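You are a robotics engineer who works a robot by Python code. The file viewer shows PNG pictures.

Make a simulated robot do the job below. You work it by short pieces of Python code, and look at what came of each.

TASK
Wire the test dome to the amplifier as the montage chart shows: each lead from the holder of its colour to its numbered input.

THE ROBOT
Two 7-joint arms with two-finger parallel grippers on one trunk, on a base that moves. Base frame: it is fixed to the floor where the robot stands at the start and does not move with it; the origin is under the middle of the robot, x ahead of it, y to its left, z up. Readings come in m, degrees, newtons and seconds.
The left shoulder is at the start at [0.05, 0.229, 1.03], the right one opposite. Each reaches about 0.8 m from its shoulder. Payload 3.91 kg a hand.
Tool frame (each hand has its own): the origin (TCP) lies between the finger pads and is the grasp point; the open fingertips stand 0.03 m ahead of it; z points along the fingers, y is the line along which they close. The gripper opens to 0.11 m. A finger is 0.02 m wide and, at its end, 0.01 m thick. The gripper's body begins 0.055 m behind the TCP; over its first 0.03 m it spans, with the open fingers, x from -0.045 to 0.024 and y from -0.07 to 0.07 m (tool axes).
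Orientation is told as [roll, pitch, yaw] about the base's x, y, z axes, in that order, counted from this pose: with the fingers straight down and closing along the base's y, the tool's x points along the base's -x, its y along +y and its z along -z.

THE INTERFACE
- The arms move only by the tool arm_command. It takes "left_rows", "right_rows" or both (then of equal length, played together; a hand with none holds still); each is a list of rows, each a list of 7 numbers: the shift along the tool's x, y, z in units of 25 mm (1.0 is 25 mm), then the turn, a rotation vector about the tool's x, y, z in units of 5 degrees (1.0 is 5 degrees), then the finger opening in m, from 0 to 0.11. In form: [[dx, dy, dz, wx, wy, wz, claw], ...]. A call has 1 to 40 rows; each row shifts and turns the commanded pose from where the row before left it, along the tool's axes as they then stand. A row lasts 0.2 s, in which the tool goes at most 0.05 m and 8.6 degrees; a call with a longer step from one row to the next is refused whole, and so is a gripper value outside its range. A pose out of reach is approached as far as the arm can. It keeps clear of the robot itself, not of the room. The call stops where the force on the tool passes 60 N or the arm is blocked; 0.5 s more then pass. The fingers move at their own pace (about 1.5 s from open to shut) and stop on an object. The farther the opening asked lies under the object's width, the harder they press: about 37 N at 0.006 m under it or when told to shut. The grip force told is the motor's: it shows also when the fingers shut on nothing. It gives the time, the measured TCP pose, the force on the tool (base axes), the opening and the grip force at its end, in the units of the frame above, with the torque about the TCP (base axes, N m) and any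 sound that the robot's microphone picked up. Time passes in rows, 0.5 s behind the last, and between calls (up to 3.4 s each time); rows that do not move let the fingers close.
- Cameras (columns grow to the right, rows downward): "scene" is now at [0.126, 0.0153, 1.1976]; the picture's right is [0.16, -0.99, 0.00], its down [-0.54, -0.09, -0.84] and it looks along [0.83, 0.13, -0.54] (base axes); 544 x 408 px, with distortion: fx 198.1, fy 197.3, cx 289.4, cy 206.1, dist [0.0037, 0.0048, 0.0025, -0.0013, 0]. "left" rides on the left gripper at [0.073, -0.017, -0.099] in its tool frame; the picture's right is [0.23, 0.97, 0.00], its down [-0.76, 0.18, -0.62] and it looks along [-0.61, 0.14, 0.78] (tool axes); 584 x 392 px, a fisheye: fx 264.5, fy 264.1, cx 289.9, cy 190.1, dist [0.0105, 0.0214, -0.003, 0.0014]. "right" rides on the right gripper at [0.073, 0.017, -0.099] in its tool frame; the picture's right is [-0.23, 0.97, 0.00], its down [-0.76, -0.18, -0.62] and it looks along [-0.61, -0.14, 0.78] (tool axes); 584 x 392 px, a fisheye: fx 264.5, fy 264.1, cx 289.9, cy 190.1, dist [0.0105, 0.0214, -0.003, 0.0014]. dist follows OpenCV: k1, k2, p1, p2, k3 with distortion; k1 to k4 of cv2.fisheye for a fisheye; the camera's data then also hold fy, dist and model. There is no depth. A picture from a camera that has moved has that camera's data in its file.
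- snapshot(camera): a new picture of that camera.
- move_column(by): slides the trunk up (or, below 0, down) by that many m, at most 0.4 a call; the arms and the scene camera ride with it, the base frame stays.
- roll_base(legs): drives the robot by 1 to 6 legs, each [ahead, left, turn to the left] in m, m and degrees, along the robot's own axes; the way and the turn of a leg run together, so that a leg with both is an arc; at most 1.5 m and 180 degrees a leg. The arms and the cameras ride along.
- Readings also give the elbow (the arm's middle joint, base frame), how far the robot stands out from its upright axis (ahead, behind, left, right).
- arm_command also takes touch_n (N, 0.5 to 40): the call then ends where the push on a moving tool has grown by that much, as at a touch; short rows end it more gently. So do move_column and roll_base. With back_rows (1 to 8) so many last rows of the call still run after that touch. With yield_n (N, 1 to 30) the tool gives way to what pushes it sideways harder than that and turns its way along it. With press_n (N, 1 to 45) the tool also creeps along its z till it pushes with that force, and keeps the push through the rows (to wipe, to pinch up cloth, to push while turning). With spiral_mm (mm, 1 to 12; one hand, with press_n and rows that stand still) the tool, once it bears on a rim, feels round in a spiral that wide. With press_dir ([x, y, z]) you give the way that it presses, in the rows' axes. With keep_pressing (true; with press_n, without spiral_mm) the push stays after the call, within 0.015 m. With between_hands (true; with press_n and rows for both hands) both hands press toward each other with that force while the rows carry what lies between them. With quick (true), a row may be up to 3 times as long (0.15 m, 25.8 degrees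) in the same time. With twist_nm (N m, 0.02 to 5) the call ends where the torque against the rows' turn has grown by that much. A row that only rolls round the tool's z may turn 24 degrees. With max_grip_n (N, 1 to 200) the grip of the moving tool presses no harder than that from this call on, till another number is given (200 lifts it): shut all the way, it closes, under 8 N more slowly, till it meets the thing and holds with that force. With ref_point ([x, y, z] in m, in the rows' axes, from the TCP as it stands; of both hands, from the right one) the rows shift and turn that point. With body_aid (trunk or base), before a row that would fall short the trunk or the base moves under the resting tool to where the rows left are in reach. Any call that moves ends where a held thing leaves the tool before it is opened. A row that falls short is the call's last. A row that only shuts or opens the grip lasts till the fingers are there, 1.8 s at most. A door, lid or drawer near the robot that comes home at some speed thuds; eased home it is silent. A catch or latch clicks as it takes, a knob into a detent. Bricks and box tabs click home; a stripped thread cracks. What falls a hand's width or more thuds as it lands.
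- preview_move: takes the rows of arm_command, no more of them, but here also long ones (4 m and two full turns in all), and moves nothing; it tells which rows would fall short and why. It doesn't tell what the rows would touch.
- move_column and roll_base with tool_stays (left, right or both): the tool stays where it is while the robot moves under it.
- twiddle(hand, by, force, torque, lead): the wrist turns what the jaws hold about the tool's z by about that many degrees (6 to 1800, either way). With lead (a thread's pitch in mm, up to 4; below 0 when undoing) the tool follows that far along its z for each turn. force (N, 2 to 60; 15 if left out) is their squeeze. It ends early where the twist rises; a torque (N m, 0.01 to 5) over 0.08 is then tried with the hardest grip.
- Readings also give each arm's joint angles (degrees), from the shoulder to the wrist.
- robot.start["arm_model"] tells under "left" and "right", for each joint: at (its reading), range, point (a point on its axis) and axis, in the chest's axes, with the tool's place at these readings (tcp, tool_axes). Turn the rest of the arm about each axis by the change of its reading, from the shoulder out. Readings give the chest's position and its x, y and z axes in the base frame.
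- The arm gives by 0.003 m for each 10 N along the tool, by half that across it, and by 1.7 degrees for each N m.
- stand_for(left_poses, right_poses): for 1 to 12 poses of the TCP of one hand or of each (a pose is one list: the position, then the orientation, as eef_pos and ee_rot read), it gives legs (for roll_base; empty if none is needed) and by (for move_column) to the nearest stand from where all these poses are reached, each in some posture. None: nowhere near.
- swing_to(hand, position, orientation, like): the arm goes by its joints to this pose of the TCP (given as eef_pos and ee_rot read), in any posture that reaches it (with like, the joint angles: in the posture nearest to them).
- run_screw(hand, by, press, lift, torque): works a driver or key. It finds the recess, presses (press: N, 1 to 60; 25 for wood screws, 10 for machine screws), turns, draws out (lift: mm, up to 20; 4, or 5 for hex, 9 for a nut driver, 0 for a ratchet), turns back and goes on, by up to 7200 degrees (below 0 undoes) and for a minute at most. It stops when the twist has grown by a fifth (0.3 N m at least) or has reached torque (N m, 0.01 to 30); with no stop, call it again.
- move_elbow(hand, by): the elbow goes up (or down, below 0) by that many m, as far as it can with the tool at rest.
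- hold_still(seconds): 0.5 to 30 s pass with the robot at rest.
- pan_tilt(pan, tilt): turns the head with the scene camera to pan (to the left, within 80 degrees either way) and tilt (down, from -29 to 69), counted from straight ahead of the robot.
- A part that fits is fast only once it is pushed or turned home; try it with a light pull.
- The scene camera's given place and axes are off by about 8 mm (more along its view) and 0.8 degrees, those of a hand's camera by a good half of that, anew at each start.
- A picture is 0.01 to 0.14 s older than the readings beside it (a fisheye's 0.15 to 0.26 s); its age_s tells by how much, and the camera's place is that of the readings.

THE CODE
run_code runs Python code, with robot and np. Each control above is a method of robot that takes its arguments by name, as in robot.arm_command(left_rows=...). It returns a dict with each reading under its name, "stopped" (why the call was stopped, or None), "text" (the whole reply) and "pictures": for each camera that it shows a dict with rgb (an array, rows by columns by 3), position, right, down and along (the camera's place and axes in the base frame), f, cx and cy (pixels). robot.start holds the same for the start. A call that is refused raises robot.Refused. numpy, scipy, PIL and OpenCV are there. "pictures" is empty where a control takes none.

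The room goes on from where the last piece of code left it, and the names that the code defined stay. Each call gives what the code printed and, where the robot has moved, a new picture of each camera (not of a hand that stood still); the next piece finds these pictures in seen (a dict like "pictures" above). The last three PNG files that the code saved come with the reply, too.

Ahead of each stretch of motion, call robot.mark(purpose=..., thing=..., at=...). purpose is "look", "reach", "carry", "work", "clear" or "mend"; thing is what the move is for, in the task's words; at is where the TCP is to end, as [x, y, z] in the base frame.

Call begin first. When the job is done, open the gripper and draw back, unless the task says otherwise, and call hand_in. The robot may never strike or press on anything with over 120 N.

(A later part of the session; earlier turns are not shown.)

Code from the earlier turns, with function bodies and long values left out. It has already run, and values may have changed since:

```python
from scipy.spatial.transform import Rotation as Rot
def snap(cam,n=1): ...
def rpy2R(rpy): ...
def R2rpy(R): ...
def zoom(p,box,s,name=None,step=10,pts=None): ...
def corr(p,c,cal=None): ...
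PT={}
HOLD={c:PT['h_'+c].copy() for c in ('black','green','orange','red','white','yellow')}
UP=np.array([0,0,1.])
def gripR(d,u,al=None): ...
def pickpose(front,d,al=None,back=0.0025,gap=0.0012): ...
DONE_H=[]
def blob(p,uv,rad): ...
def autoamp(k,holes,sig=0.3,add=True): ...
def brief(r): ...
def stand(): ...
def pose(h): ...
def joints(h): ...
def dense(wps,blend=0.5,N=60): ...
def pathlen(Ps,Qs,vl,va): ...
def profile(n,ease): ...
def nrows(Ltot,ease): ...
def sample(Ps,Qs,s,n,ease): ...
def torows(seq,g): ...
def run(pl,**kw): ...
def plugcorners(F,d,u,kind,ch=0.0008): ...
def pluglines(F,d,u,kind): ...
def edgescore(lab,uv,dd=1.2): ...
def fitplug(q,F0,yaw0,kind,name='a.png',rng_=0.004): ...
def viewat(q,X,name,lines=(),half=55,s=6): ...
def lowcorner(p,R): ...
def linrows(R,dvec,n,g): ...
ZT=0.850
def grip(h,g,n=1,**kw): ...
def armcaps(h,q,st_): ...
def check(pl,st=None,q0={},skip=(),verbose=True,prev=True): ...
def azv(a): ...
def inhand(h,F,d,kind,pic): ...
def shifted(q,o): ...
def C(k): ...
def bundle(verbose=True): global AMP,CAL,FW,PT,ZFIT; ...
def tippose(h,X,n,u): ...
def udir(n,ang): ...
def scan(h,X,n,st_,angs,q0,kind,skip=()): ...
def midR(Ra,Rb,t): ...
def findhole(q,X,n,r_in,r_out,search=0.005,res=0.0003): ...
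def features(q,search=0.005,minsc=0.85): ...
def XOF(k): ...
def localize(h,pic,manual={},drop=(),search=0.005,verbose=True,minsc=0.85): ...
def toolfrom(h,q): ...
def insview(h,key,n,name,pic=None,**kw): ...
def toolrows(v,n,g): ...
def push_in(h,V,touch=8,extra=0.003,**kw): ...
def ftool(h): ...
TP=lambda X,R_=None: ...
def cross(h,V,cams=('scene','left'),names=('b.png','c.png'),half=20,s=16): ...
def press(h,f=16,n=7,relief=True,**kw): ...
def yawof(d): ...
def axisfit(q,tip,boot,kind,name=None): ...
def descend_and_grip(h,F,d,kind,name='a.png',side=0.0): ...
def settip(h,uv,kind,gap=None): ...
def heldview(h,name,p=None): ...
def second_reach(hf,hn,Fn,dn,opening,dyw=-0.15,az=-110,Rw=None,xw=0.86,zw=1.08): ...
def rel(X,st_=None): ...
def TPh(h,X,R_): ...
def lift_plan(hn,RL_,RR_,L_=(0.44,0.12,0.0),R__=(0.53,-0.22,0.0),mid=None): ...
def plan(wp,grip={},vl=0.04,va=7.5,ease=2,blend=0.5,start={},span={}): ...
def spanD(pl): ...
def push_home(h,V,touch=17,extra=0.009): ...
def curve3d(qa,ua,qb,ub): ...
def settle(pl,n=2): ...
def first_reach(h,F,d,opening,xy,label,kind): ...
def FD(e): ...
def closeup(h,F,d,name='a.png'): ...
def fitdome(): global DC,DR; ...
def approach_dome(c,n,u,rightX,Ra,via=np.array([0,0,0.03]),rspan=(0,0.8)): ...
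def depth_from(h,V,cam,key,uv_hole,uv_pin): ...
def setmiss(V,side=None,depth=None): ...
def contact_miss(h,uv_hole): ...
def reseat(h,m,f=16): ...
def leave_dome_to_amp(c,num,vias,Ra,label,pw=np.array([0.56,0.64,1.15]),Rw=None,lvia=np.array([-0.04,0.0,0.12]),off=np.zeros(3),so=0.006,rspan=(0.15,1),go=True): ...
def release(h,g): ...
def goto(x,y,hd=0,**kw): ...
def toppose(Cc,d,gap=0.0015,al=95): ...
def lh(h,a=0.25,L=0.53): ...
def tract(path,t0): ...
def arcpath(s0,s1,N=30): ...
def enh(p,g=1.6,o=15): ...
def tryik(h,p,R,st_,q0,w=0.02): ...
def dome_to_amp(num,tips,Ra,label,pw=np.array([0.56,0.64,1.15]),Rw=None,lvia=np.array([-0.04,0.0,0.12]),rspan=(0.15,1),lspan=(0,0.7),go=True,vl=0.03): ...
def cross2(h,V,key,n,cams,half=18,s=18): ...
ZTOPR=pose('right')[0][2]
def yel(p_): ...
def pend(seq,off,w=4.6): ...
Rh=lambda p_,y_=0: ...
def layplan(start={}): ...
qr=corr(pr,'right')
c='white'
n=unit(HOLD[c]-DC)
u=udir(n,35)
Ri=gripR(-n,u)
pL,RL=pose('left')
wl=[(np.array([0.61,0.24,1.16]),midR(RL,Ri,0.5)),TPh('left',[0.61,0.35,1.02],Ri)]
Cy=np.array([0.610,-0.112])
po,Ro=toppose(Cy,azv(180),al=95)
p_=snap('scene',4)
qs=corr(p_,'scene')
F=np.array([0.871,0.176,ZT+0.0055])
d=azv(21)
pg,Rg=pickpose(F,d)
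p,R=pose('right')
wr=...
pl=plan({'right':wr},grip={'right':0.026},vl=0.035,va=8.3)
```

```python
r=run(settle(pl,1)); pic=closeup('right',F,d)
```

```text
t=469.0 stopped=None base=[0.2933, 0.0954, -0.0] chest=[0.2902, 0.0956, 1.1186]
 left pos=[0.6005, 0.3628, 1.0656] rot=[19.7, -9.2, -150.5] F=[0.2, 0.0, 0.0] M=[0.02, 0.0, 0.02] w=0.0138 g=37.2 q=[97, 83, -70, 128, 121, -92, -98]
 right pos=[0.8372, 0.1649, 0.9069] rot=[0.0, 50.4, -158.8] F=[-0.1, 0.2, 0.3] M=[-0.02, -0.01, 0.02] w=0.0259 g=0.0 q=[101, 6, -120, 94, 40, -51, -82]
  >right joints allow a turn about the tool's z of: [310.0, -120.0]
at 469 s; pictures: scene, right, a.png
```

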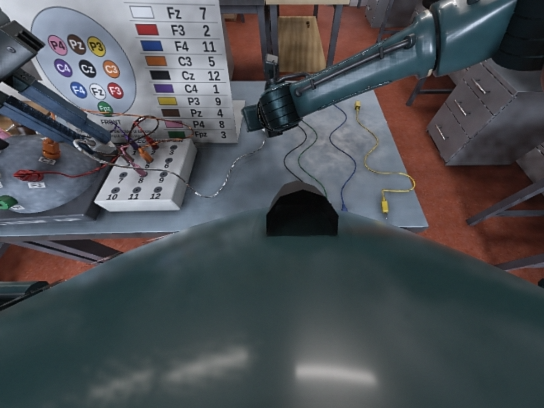

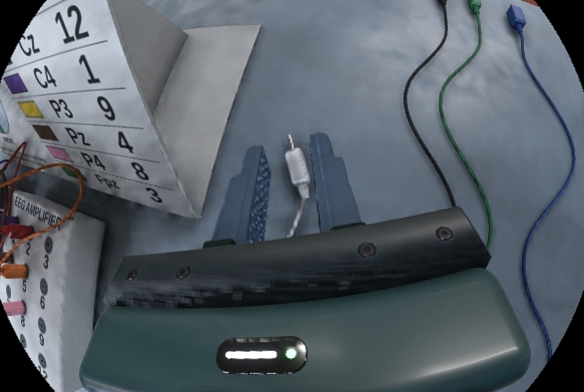

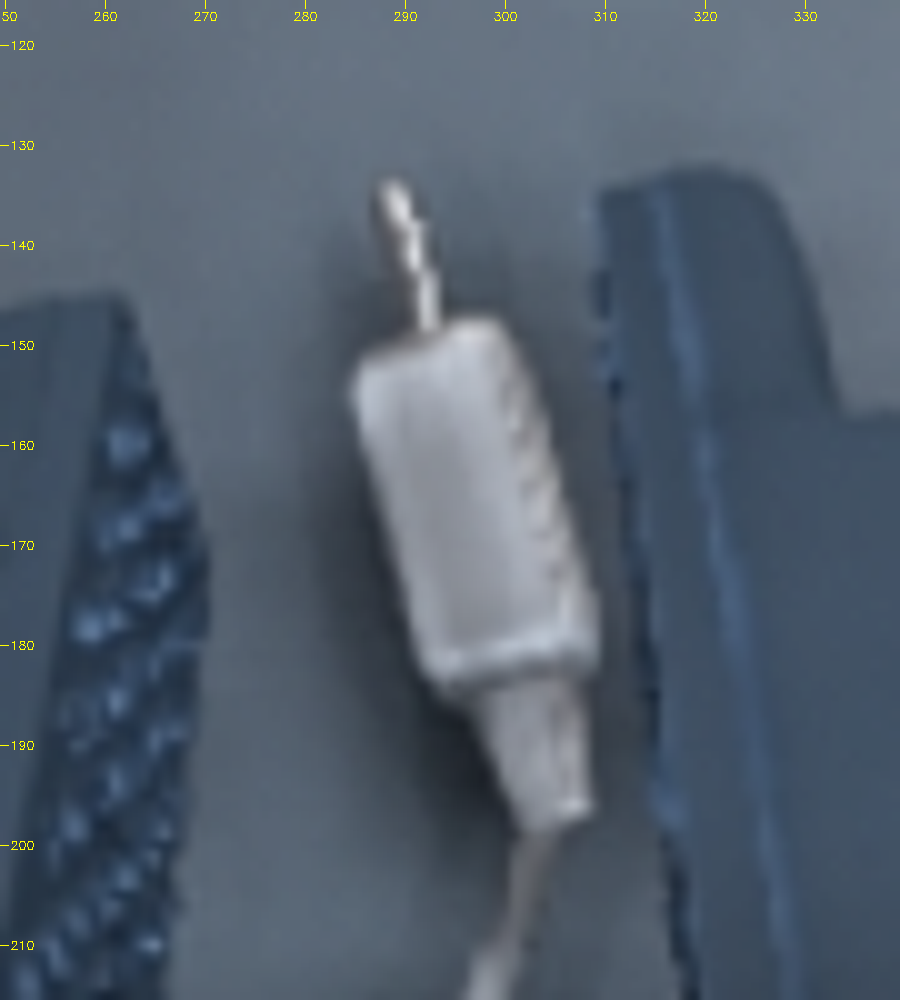

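```python
F,d=axisfit(corr(pic,'right'),(288.6,133.3),(305,198),'slim')
descend_and_grip('right',F,d,'slim')
```

```text
plug front [0.871  0.1757 0.8555] yaw 26.1 len 0.0494
t=472.9 stopped=None base=[0.2933, 0.0954, -0.0] chest=[0.2902, 0.0956, 1.1186]
 left pos=[0.6005, 0.3628, 1.0656] rot=[19.7, -9.2, -150.5] F=[0.1, 0.1, -1.3] M=[0.01, -0.01, -0.01] w=0.0138 g=37.3 q=[97, 83, -70, 128, 121, -92, -98]
 right pos=[0.8408, 0.1651, 0.8779] rot=[-0.1, 49.9, -154.3] F=[-0.2, 0.1, 0.2] M=[0.01, 0.02, 0.01] w=0.0259 g=0.0 q=[98, 7, -121, 92, 36, -45, -84]
  >right joints allow a turn about the tool's z of: [290.0, -120.0]
  >a touch in row 14; it went on from row 15
low corner z 0.8511
t=473.9 stopped=None base=[0.2933, 0.0954, -0.0] chest=[0.2902, 0.0956, 1.1186]
 left pos=[0.6005, 0.3628, 1.0656] rot=[19.7, -9.2, -150.5] F=[0.1, -0.9, 0.3] M=[-0.01, -0.02, 0.03] w=0.0138 g=37.3 q=[97, 83, -70, 128, 121, -92, -98]
 right pos=[0.8408, 0.1651, 0.878] rot=[-0.1, 49.9, -154.3] F=[-0.1, -0.4, 0.7] M=[0.02, -0.02, 0.02] w=0.011 g=36.9 q=[98, 7, -121, 92, 36, -45, -84]
  >right joints allow a turn about the tool's z of: [290.0, -120.0]
right tip [ 0.0116 -0.0001  0.0511] front [ 0.0026 -0.0001  0.0403]
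at 474 s; pictures: scene, right, a.png
```

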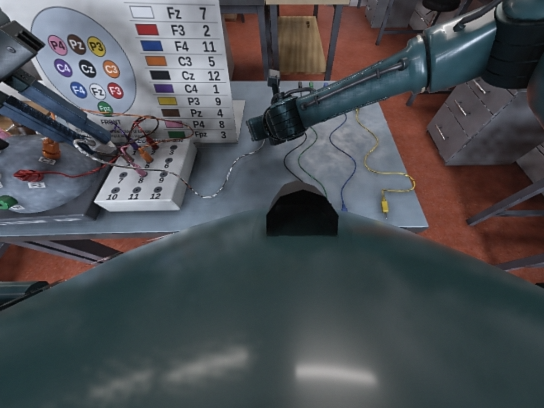

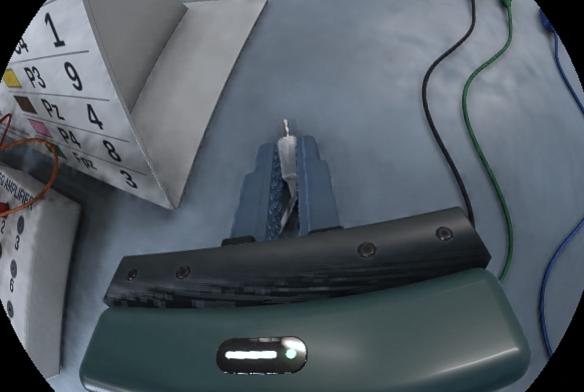

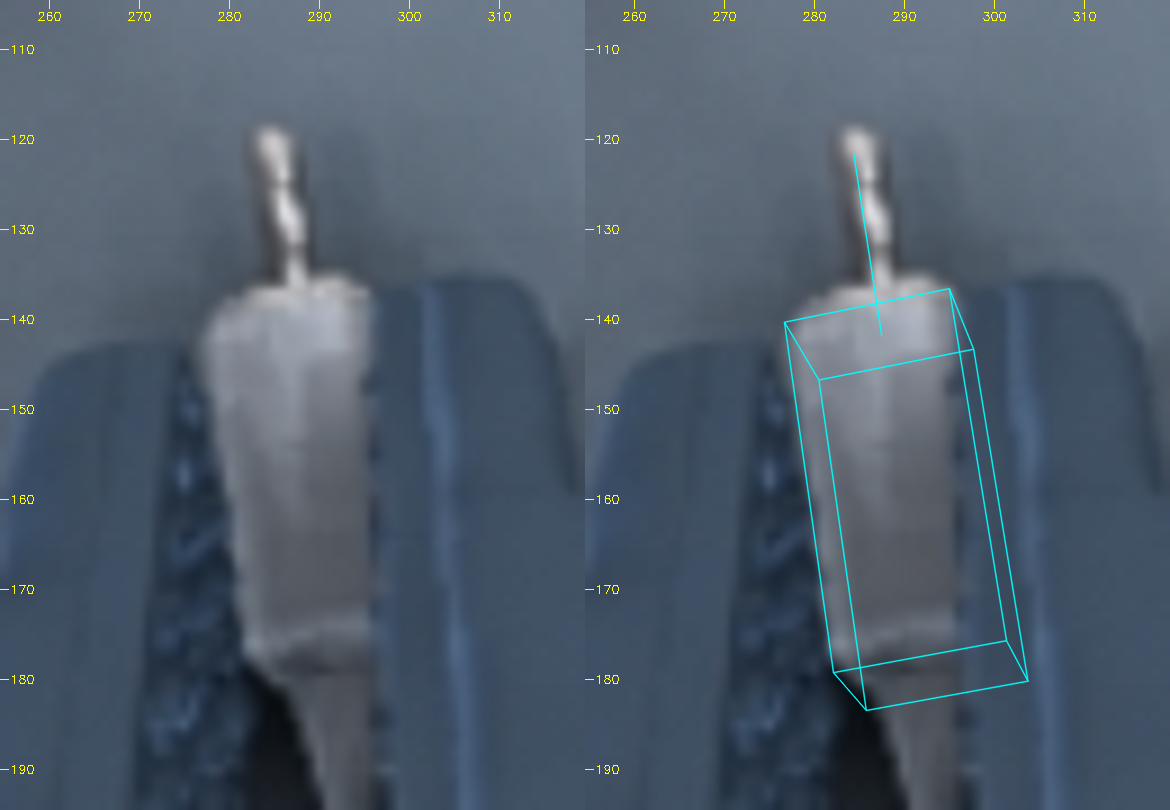

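```python
settip('right',(284.4,118.8),'slim',gap=0.002)
Ra=gripR([0,0,-1],azv(-150))
pL,RL=pose('left'); pR,RR=pose('right'); tR=TPh('right',rel((0.46,-0.17,0)),Ra); tL=TPh('left',rel((0.41,0.14,0.0)),Ri)
print(np.degrees(Rot.from_matrix(RR.T@Ra).as_rotvec()))
Rm=rpy2R([0,15,130])
pl=plan({'right':[(pR+[-0.015,-0.01,0.07],RR),(np.array([0.78,0.04,1.09]),Rm),tR],'left':[tL]},vl=0.03,va=8,span={'left':(0.1,0.9)}); e=check(pl); spanD(pl)
```

```text
right tip [0.013  0.0003 0.052 ] front [0.004  0.0003 0.0412]
[-15.1947  -4.1227 176.3567]
right rows 28 marg 22 err 0.000 q [112.  60. -75. 119.  95. -80.  34.] {'fing': (0.011, 'table', 0), 'body': (0.039, 'table', 0), 'cam': (0.091, 'chart', 0), 'arm': (0.085, 'table', 0)}
left rows 28 marg 16 err 0.000 q [117.  50. -81. 104. 124. -93. -86.] {'fing': (0.124, 'a8', 0), 'body': (0.135, 'hred', 0), 'cam': (0.137, 'horange', 0), 'arm': (0.182, 'hred', 0)}
arm-arm 0.143 at 9
preview: every row is in reach
plug distance [0.36 0.36 0.35 0.33 0.32 0.32 0.32 0.31 0.31 0.31 0.31 0.3  0.3  0.3  0.3  0.3  0.3  0.29 0.29 0.29 0.29 0.29 0.29 0.29 0.29 0.3  0.31 0.31 0.31]
at 474 s; pictures: scene
```

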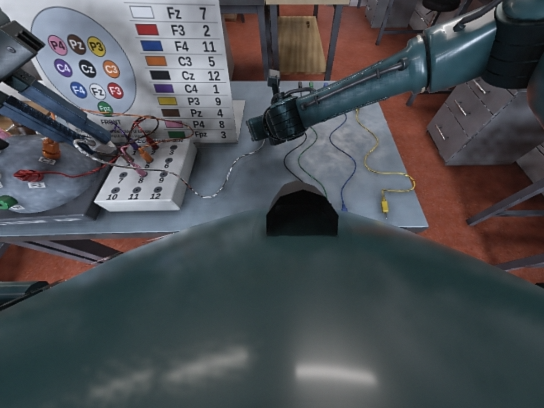

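```python
robot.mark(purpose="carry",thing="white lead's electrode to holder Fz",at=tippose('left',HOLD[c],n,u)[0].round(3).tolist())
r=run(pl); r=goto(0.18,0.47,0)
ps=snap('scene',3); zoom(enh(ps,1.3,5),(165,0,415,200),5.5,'a.png')
```

```text
t=480.0 stopped=None base=[0.2933, 0.0954, -0.0] chest=[0.2904, 0.0957, 1.1201]
 left pos=[0.688, 0.2491, 1.1673] rot=[19.9, -8.7, -149.9] F=[0.4, 0.7, -0.6] M=[0.01, 0.0, 0.01] w=0.0138 g=37.2 q=[108, 48, -70, 104, 119, -98, -82]
 right pos=[0.7318, -0.0856, 1.1664] rot=[0.1, -40.0, 30.0] F=[0.5, 0.1, -0.6] M=[0.0, 0.0, 0.03] w=0.011 g=37.1 q=[136, 60, -104, 119, 102, -67, 32]
  >left joints allow a turn about the tool's z of: [90.0, -290.0]
  >right joints allow a turn about the tool's z of: [140.0, -200.0]
t=483.6 stopped=None base=[0.1762, 0.4576, -0.5] chest=[0.1764, 0.4566, 1.1203]
 left pos=[0.5748, 0.6066, 1.1686] rot=[20.1, -8.8, -150.5] F=[0.4, -0.3, -0.1] M=[0.01, -0.02, -0.01] w=0.0138 g=37.0 q=[108, 48, -70, 104, 119, -98, -82]
 right pos=[0.6176, 0.2715, 1.1672] rot=[0.0, -40.0, 29.5] F=[0.2, -0.1, -0.2] M=[-0.02, 0.0, -0.02] w=0.011 g=37.3 q=[136, 60, -104, 119, 102, -67, 32]
at 484 s; pictures: scene, right, left, a.png
```

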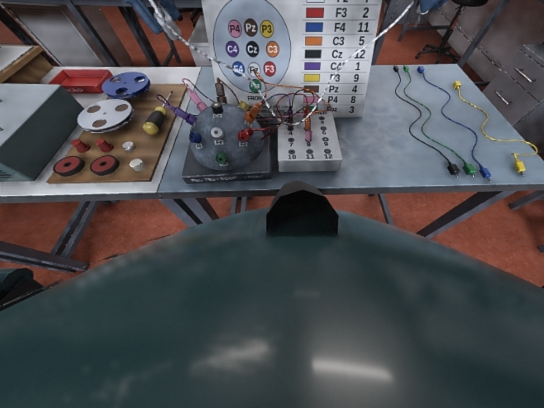

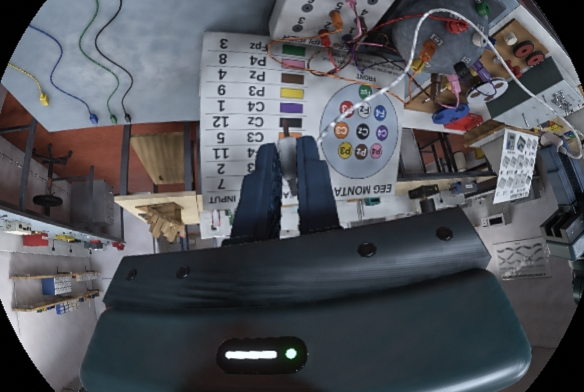

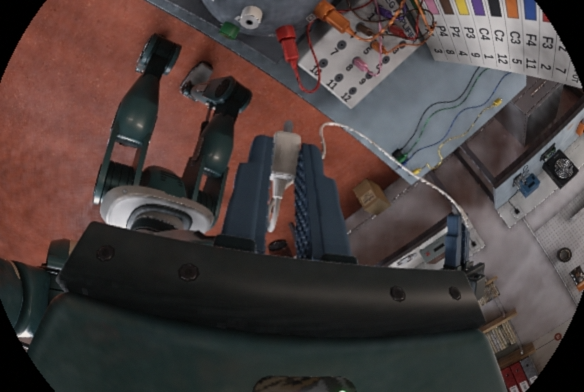

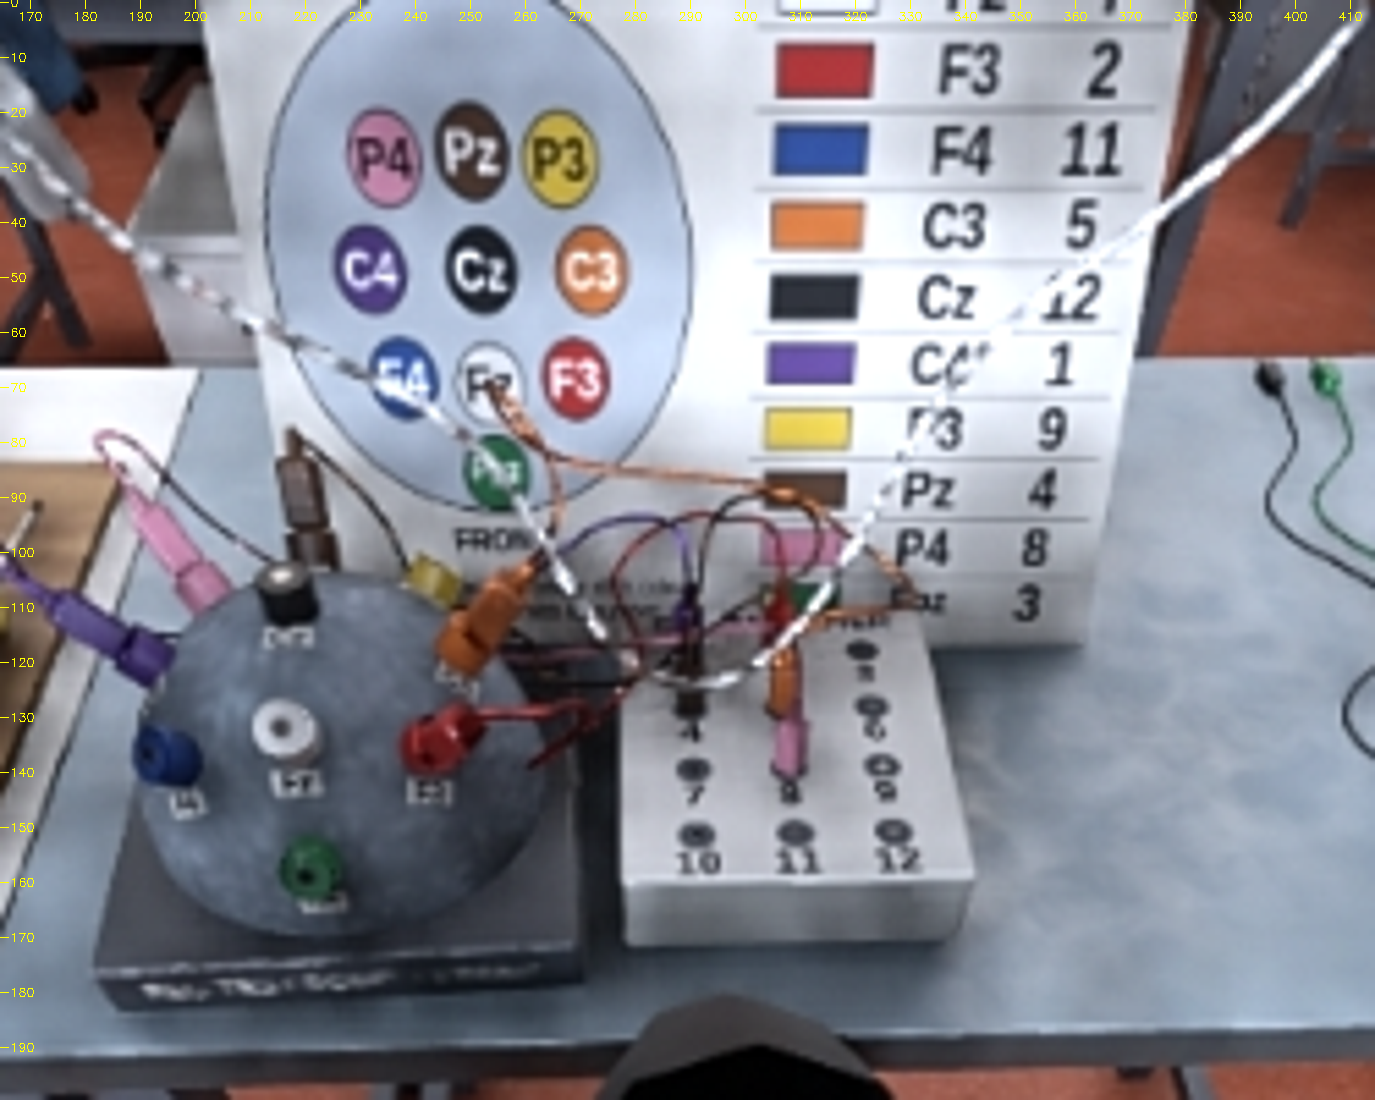

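```python
r=approach_dome(c,n,u,[0.65,0.31,1.10],Ra)
V=insview('left','h_'+c,n,'a.png',minsc=0.75)
cross2('left',V,'h_'+c,n,('scene','right'))
```

```text
left rows 8 marg 22 err 0.000 q [ 96.  56. -83. 116. 107. -80. -88.] {'fing': (0.025, 'hwhite', 7), 'body': (0.098, 'hpurple', 7), 'cam': (0.092, 'hpurple', 7), 'arm': (0.139, 'hpurple', 7)}
right rows 8 marg 25 err 0.000 q [110.  55. -79. 119.  91. -76.  37.] {'fing': (0.211, 'a8', 6), 'body': (0.279, 'a8', 6), 'cam': (0.287, 'amp', 6), 'arm': (0.32, 'table', 3)}
arm-arm 0.226 at 4
preview: every row is in reach
plug distance [0.32 0.31 0.31 0.32 0.32 0.32 0.32 0.32 0.33]
t=485.8 stopped=None base=[0.1763, 0.4574, -0.5] chest=[0.1777, 0.4571, 1.1191]
 left pos=[0.5884, 0.6126, 1.0195] rot=[19.6, -9.4, -150.4] F=[0.3, -0.4, -0.2] M=[0.0, 0.02, -0.01] w=0.0138 g=36.7 q=[92, 55, -77, 115, 106, -83, -88]
 right pos=[0.631, 0.2991, 1.1459] rot=[0.1, -40.0, 30.2] F=[-0.2, -0.3, -0.5] M=[-0.02, 0.02, 0.04] w=0.011 g=37.0 q=[133, 55, -105, 118, 98, -63, 36]
  >left joints allow a turn about the tool's z of: [80.0, -260.0]
  >right joints allow a turn about the tool's z of: [150.0, -210.0]
left off mm [ 2.1 -0.3 -0.7] [-0.02 -0.05 -0.05] {3: [-0.1, -0.1], 7: [-0.1, 0.1], 10: [-0.2, 0.1], 11: [-0.0, 0.1], 12: [0.1, 0.0], 'h_white': [-0.0, -0.0], 'h_blue': [0.2, -0.2]}
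box (248, 74, 328, 154) s 8
standoff 0.0075 miss side -1.8 depth -1.4 tilt 0.3
scene off mm [ 0.3  0.1 -0.5] [-0.05  0.03  0.06] {6: [-0.2, -0.1], 7: [0.1, 0.1], 9: [-0.0, -0.1], 10: [-0.1, 0.0], 11: [-0.1, -0.1], 12: [-0.0, -0.1], 'h_green': [-0.1, -0.1], 'h_blue': [0.4, 0.3]}
box (196, 110, 232, 146) s 18
right off mm [-0.3 -0.4 -1.6] [-0.2   0.16 -0.03] {3: [0.1, -0.0], 6: [0.0, -0.1], 'h_yellow': [-0.3, -0.2]}
box (472, 26, 508, 62) s 18
at 486 s; pictures: scene, right, left, a.png, b.png, c.png
```

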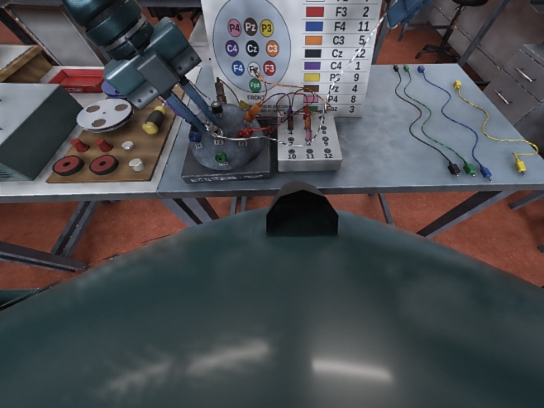

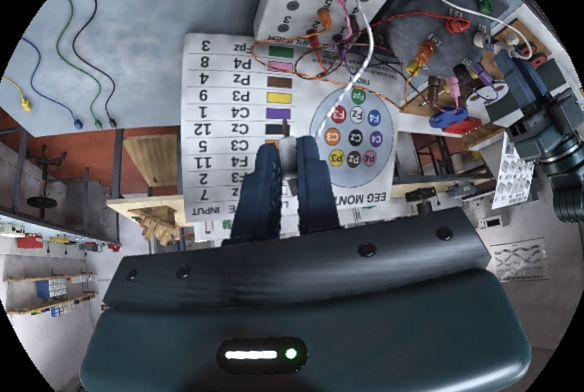

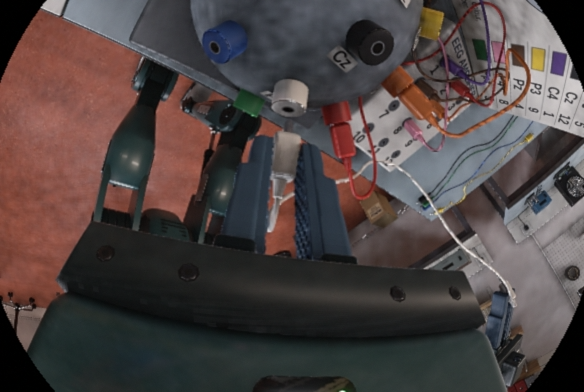

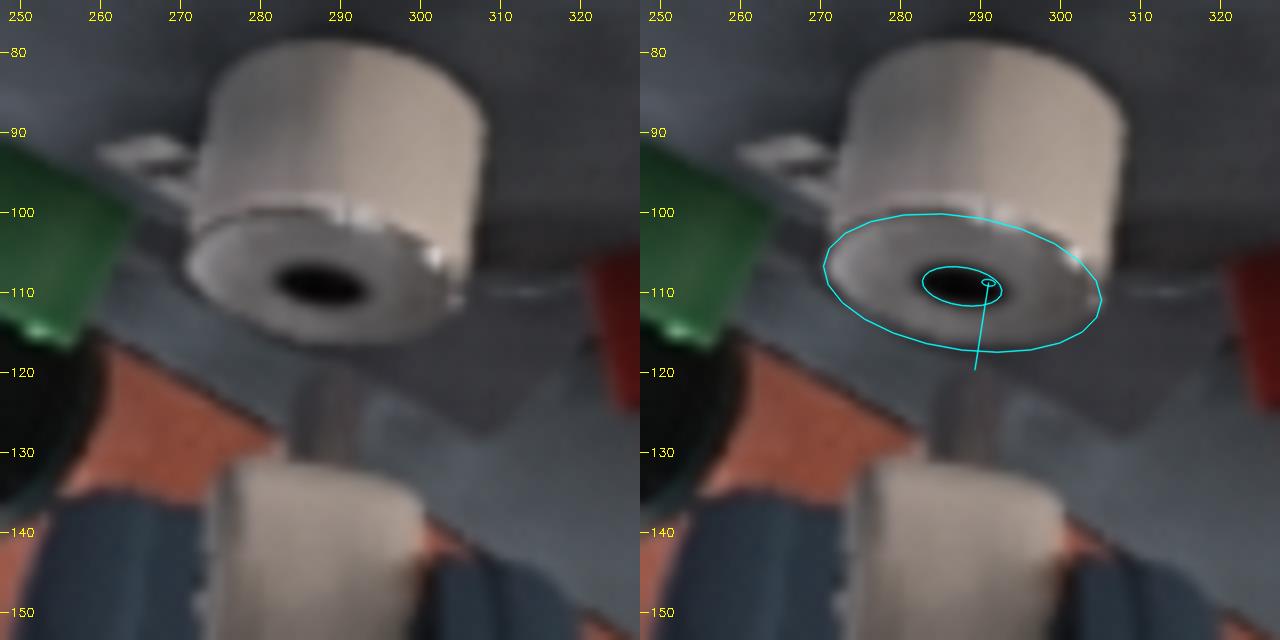

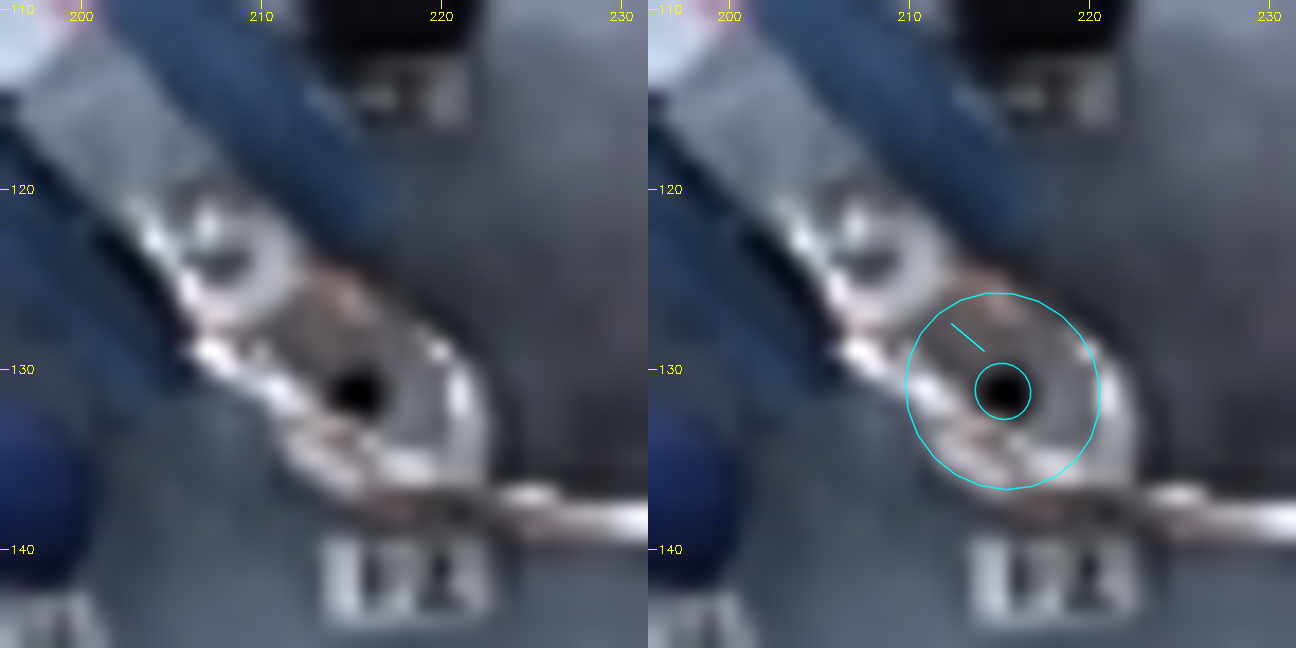

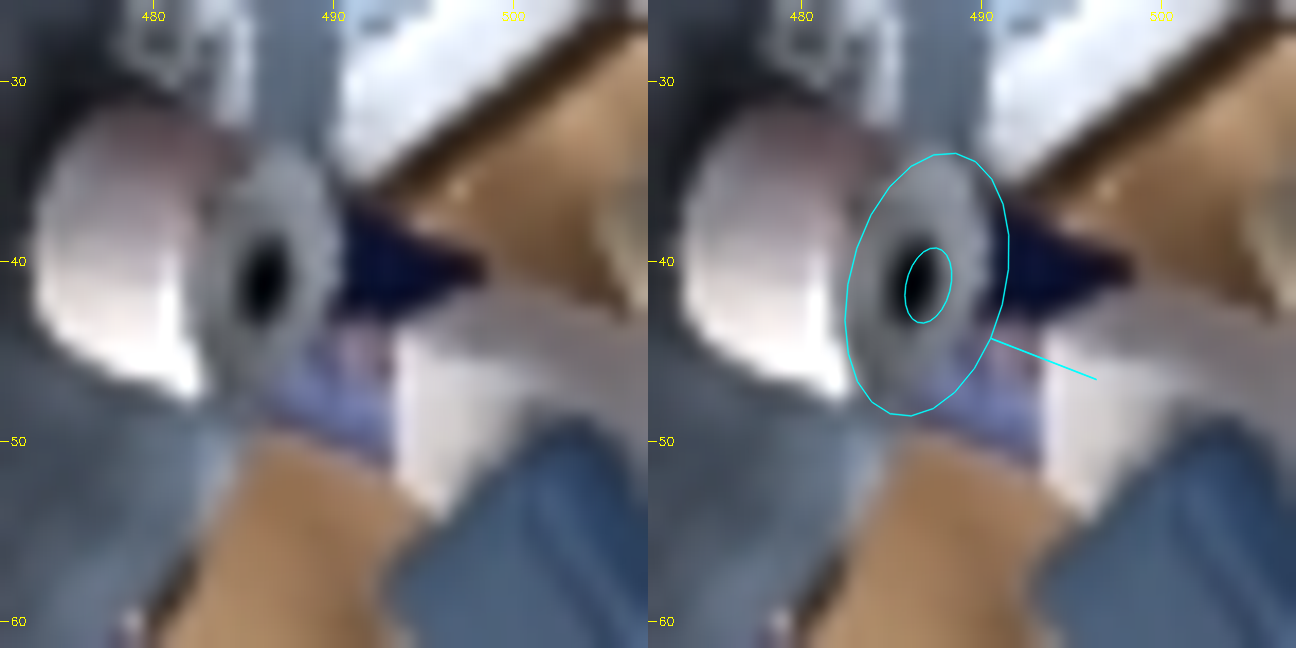

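```python
setmiss(V,side=-1.5)
robot.mark(purpose="work",thing="white lead's electrode into holder Fz",at=tippose('left',HOLD[c]-n*0.01,n,u)[0].round(3).tolist())
r=push_home('left',V,touch=16,extra=0.012)
V2=insview('left','h_'+c,n,'a.png',minsc=0.75,drop=('h_'+c,))
```

```text
t=489.9 stopped=stopped in row 18 (left hand): the force on the tool changed by as much as was asked; the commanded pose now lies on the row's line, as far along as the tool got base=[0.1763, 0.4574, -0.5] chest=[0.1774, 0.4571, 1.119]
 left pos=[0.5978, 0.6142, 1.004] rot=[19.9, -9.6, -150.5] F=[-1.0, 0.0, 3.0] M=[0.04, 0.05, 0.03] w=0.0138 g=36.7 q=[89, 55, -78, 114, 104, -81, -89]
 right pos=[0.6307, 0.2989, 1.1463] rot=[0.1, -40.0, 30.1] F=[0.4, 0.0, 0.1] M=[-0.01, 0.03, 0.02] w=0.011 g=36.9 q=[133, 55, -105, 118, 99, -63, 36]
  >left joints allow a turn about the tool's z of: [80.0, -260.0]
  >heard: snap
  >stopped in row 18 (left hand): the force on the tool changed by as much as was asked; the commanded pose now lies on the row's line, as far along as the tool got
force along pin 3.0 side 0.5 depth 0.8
left off mm [ 1.2 -1.4  0.3] [-0.14 -0.03  0.01] {7: [-0.0, -0.1], 10: [-0.3, 0.3], 11: [0.2, 0.1], 12: [0.2, -0.1], 'h_blue': [0.1, -0.1]}
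box (248, 87, 328, 167) s 8
standoff -0.0109 miss side -0.1 depth 0.7 tilt 0.6
at 490 s; pictures: scene, left, a.png
```

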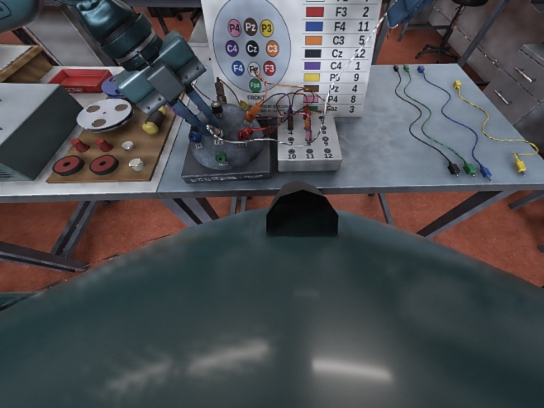

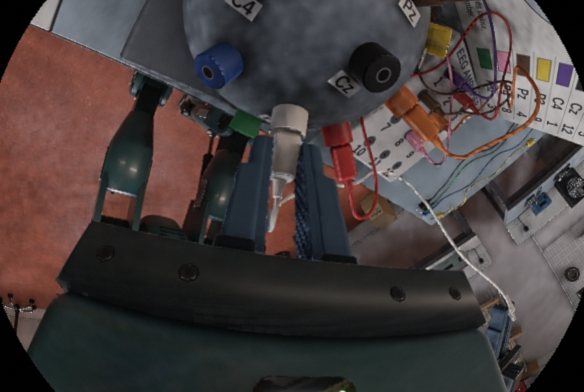

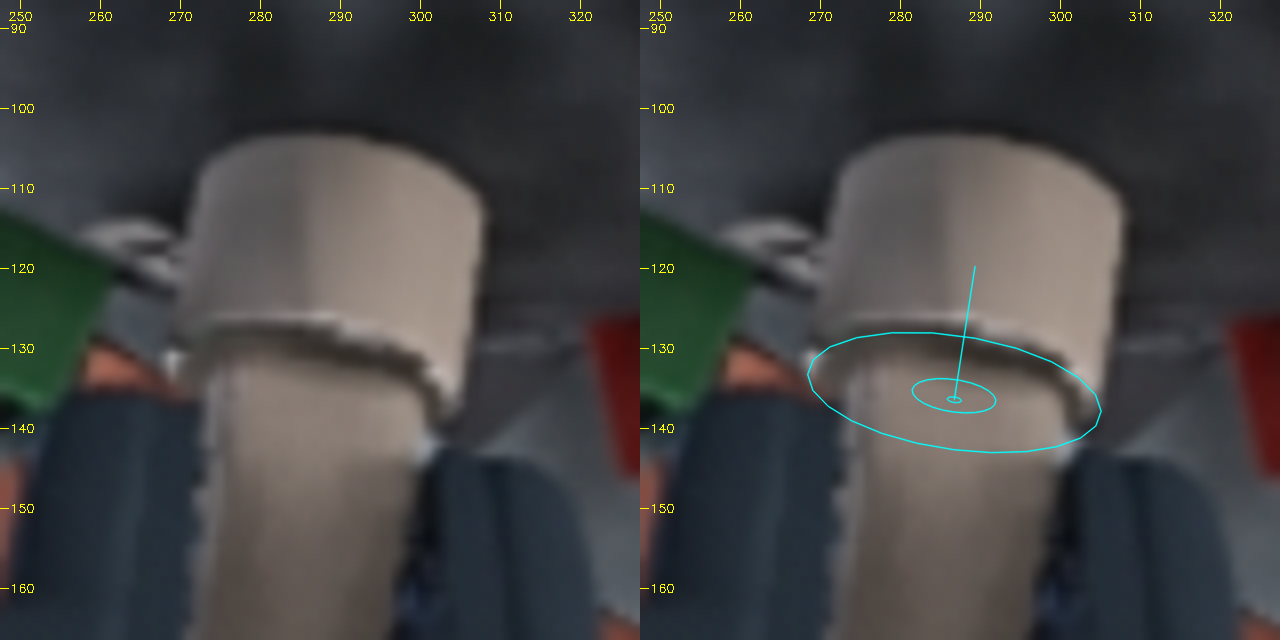

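```python
DONE_H.append('white')
RfarL=pickpose(np.zeros(3),azv(0))[1]
tips=[(0.595,0.42,1.08),(0.585,0.465,1.02),(0.615,0.455,0.96),(0.635,0.451,0.906),PT[7]+[0,0,0.006]]
kw=dict(pw=np.array([0.70,0.66,1.14]),Rw=RfarL,lvia=np.array([0.02,0.04,0.12]),rspan=(0.1,1),lspan=(0,0.6))
pl=dome_to_amp(7,tips,Ra,'white',go=False,**kw)
```

```text
left rows 22 marg 28 err 0.000 q [ 113.   53.  -89.  116.   66.  -79. -114.] {'fing': (-0.007, 'hwhite', 0), 'body': (0.073, 'hwhite', 0), 'cam': (0.084, 'hpurple', 0), 'arm': (0.118, 'hwhite', 0)}
right rows 22 marg 15 err 0.000 q [ 82.  32. -86. 118.  49. -71.  61.] {'fing': (0.02, 'a8', 21), 'body': (0.043, 'hred', 21), 'cam': (0.085, 'amp', 21), 'arm': (0.113, 'hred', 21)}
arm-arm 0.125 at 12
preview: every row is in reach
at 490 s; pictures: scene
```

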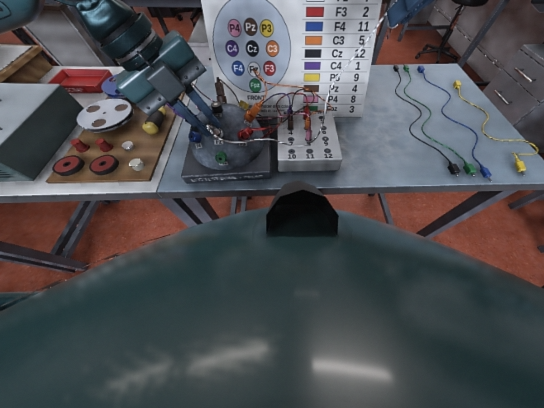

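```python
pl_=snap('left',4); ps=snap('scene',6); pr=snap('right',4); ql=corr(pl_,'left'); qs=corr(ps,'scene'); qr=corr(pr,'right')
zoom(enh(ql,1.5,5),(310,90,450,240),8,'a.png'); zoom(enh(qs,1.4,5),(200,105,340,165),10,'b.png'); zoom(enh(qr,1.4,5),(340,0,520,90),8,'c.png')
```

```text
at 490 s; pictures: a.png, b.png, c.png
```

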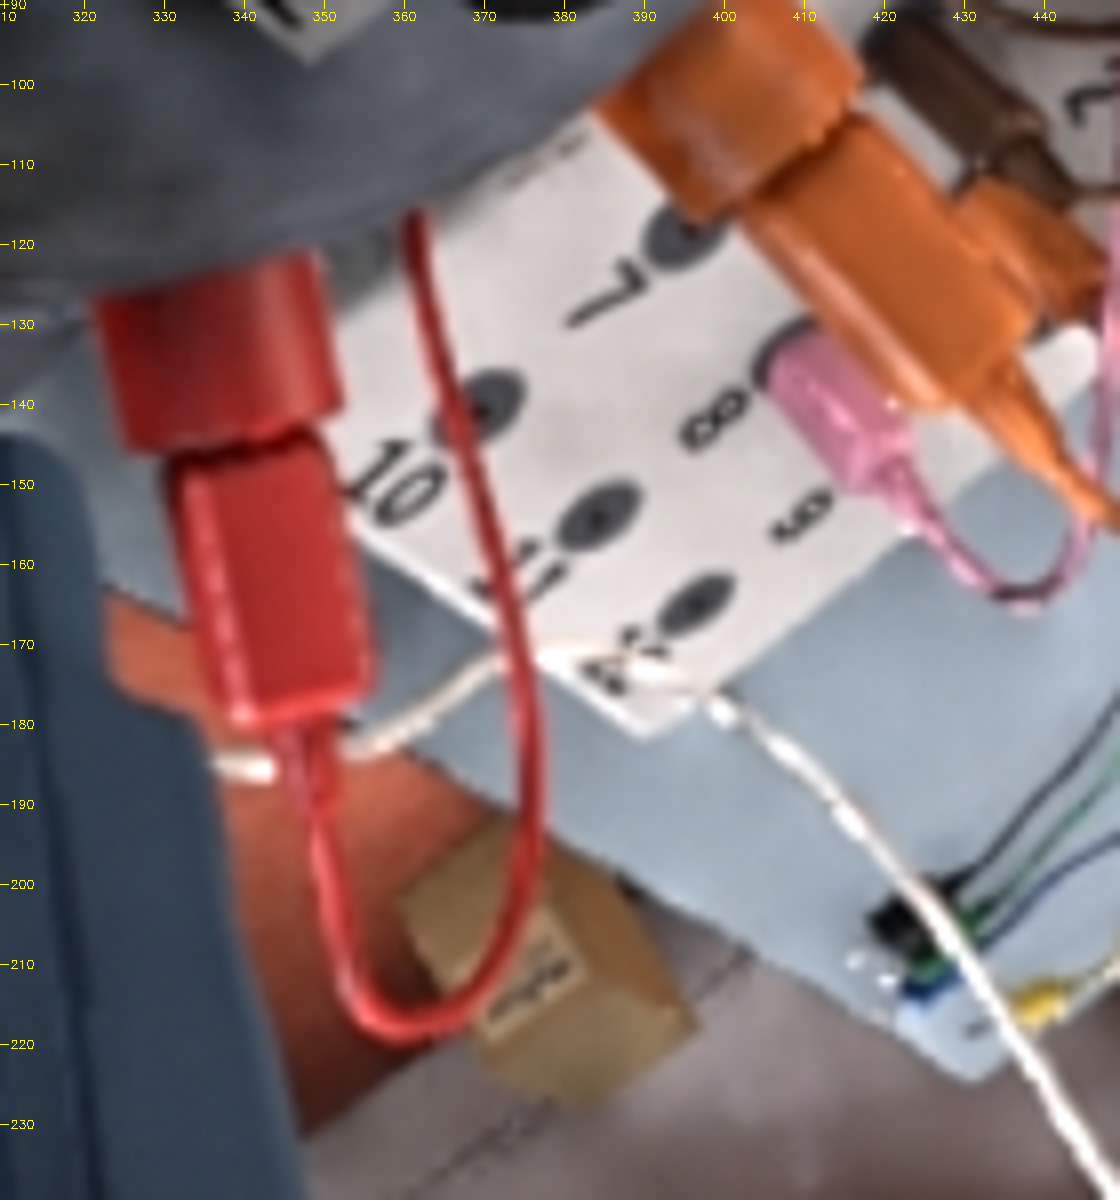

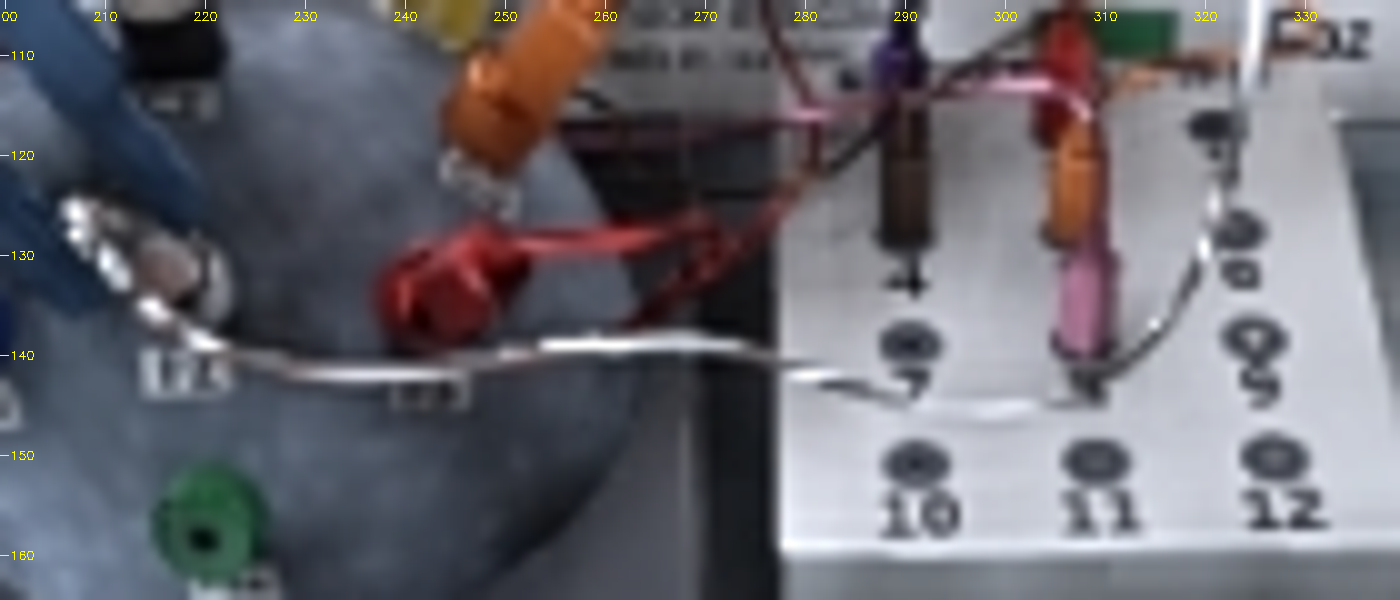

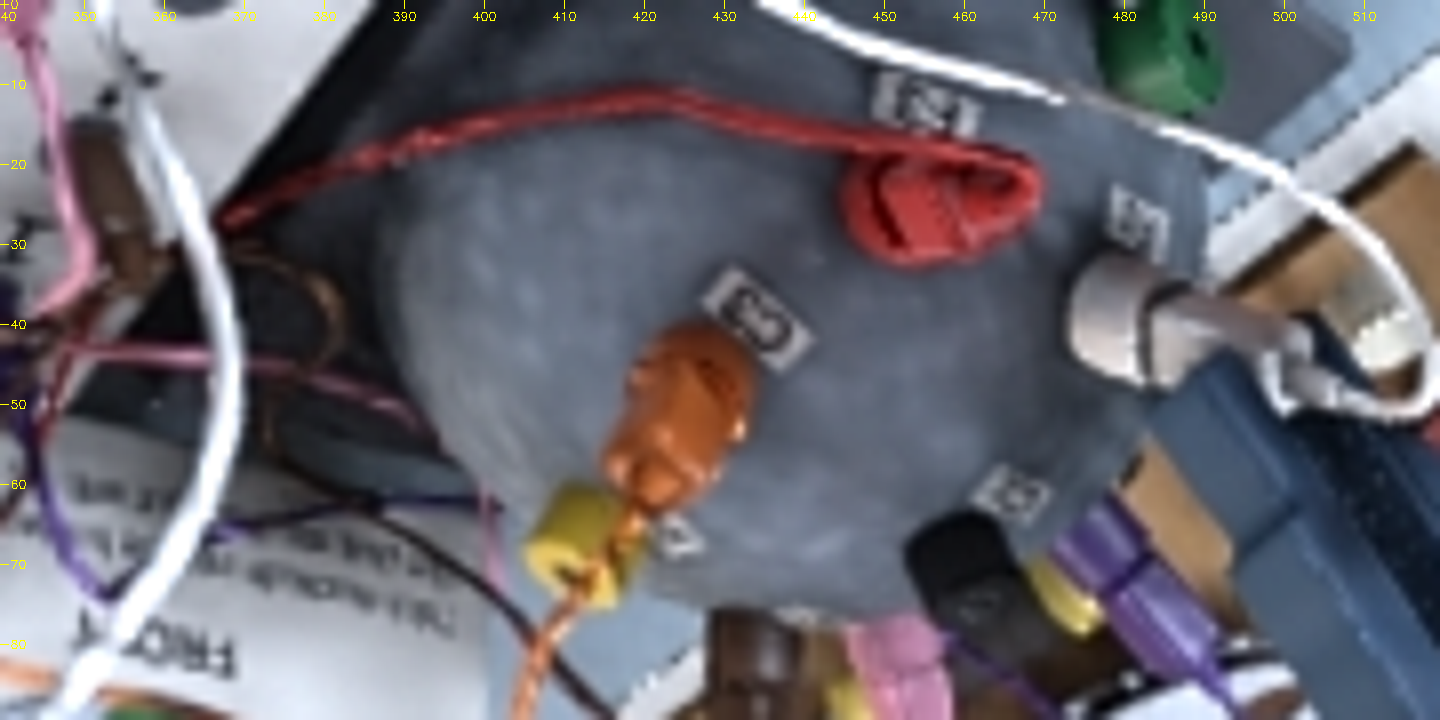

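```python
print('red\n',curve3d(ql,[(350,200),(355,215),(362,218),(371,212),(376,195),(375,175),(368,145),(362,118)],qr,[(462,25),(469,23),(466,19),(455,17.5),(440,15),(423,11.5),(400,15),(380,21)]).round(3))
print('white\n',curve3d(qs,[(215,136),(235,142),(260,139),(280,142),(300,145),(315,137),(322,120)],ql,[(275,228),(290,200),(320,186),(345,185),(362,180),(375,171),(390,172),(405,181),(425,203),(450,240)]).round(3))
```

```text
red
 [[0.593 0.527 0.979 0.001]
 [0.589 0.517 0.987 0.003]
 [0.589 0.509 0.989 0.   ]
 [0.594 0.498 0.984 0.   ]
 [0.605 0.495 0.973 0.   ]
 [0.614 0.5   0.959 0.   ]
 [0.626 0.513 0.939 0.   ]
 [0.637 0.523 0.921 0.   ]]
white
 [[0.559 0.583 0.993 0.002]
 [0.571 0.557 0.968 0.   ]
 [0.592 0.513 0.957 0.   ]
 [0.602 0.474 0.94  0.   ]
 [0.612 0.431 0.922 0.   ]
 [0.624 0.399 0.934 0.   ]
 [0.628 0.389 0.973 0.   ]]
at 490 s; pictures: none, as the robot has not moved
```

```python
tips=[(0.58,0.40,1.09),(0.57,0.452,1.02),(0.61,0.452,0.96),(0.635,0.451,0.906),PT[7]+[0,0,0.006]]
pl=dome_to_amp(7,tips,Ra,'white',go=False,**kw)
if 'short' not in robot.preview_move(**pl['rows'])['text']:
    r=dome_to_amp(7,tips,Ra,'white',**kw)
    V=insview('right',7,UP,'a.png',minsc=0.8)
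```

```text
left rows 22 marg 28 err 0.000 q [ 113.   53.  -89.  116.   66.  -79. -114.] {'fing': (-0.007, 'hwhite', 0), 'body': (0.073, 'hwhite', 0), 'cam': (0.084, 'hpurple', 0), 'arm': (0.118, 'hwhite', 0)}
right rows 22 marg 12 err 0.000 q [ 82.  32. -86. 118.  49. -71.  61.] {'fing': (0.02, 'a8', 21), 'body': (0.043, 'hred', 21), 'cam': (0.085, 'amp', 21), 'arm': (0.113, 'hred', 21)}
arm-arm 0.142 at 14
preview: every row is in reach
t=490.9 stopped=None base=[0.1763, 0.4574, -0.5] chest=[0.1777, 0.4571, 1.1191]
 left pos=[0.5977, 0.6143, 1.0039] rot=[19.8, -9.6, -150.5] F=[-0.1, 0.1, -0.6] M=[0.0, -0.01, -0.02] w=0.0258 g=0.0 q=[89, 55, -78, 114, 104, -81, -89]
 right pos=[0.631, 0.299, 1.1461] rot=[0.1, -40.0, 30.1] F=[-0.1, -0.7, 1.0] M=[0.0, -0.01, -0.03] w=0.011 g=36.8 q=[133, 55, -105, 118, 99, -63, 36]
  >left joints allow a turn about the tool's z of: [80.0, -260.0]
t=495.8 stopped=None base=[0.1763, 0.4574, -0.5] chest=[0.1777, 0.4571, 1.1193]
 left pos=[0.6971, 0.6592, 1.1414] rot=[0.0, 50.1, -179.4] F=[-0.2, -0.4, 0.2] M=[-0.01, 0.04, 0.01] w=0.0258 g=0.1 q=[104, 52, -78, 116, 63, -85, -116]
 right pos=[0.6427, 0.4409, 0.9469] rot=[0.1, -40.0, 30.1] F=[-0.3, -0.2, -0.2] M=[-0.03, 0.02, 0.01] w=0.011 g=37.0 q=[112, 25, -119, 118, 55, -48, 81]
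  >left joints allow a turn about the tool's z of: [60.0, -310.0]
  >right joints allow a turn about the tool's z of: [170.0, -290.0]
right off mm [-1.9 -1.4 -1.2] [-0.06  0.12 -0.06] {3: [-0.2, -0.1], 6: [0.0, 0.1], 7: [0.6, -0.2], 9: [-0.3, -0.1], 10: [-0.3, -0.1], 11: [0.1, 0.2]}
box (244, 76, 324, 156) s 8
standoff 0.0037 miss side -0.2 depth -1.7 tilt 0.2
at 496 s; pictures: scene, right, left, a.png
```

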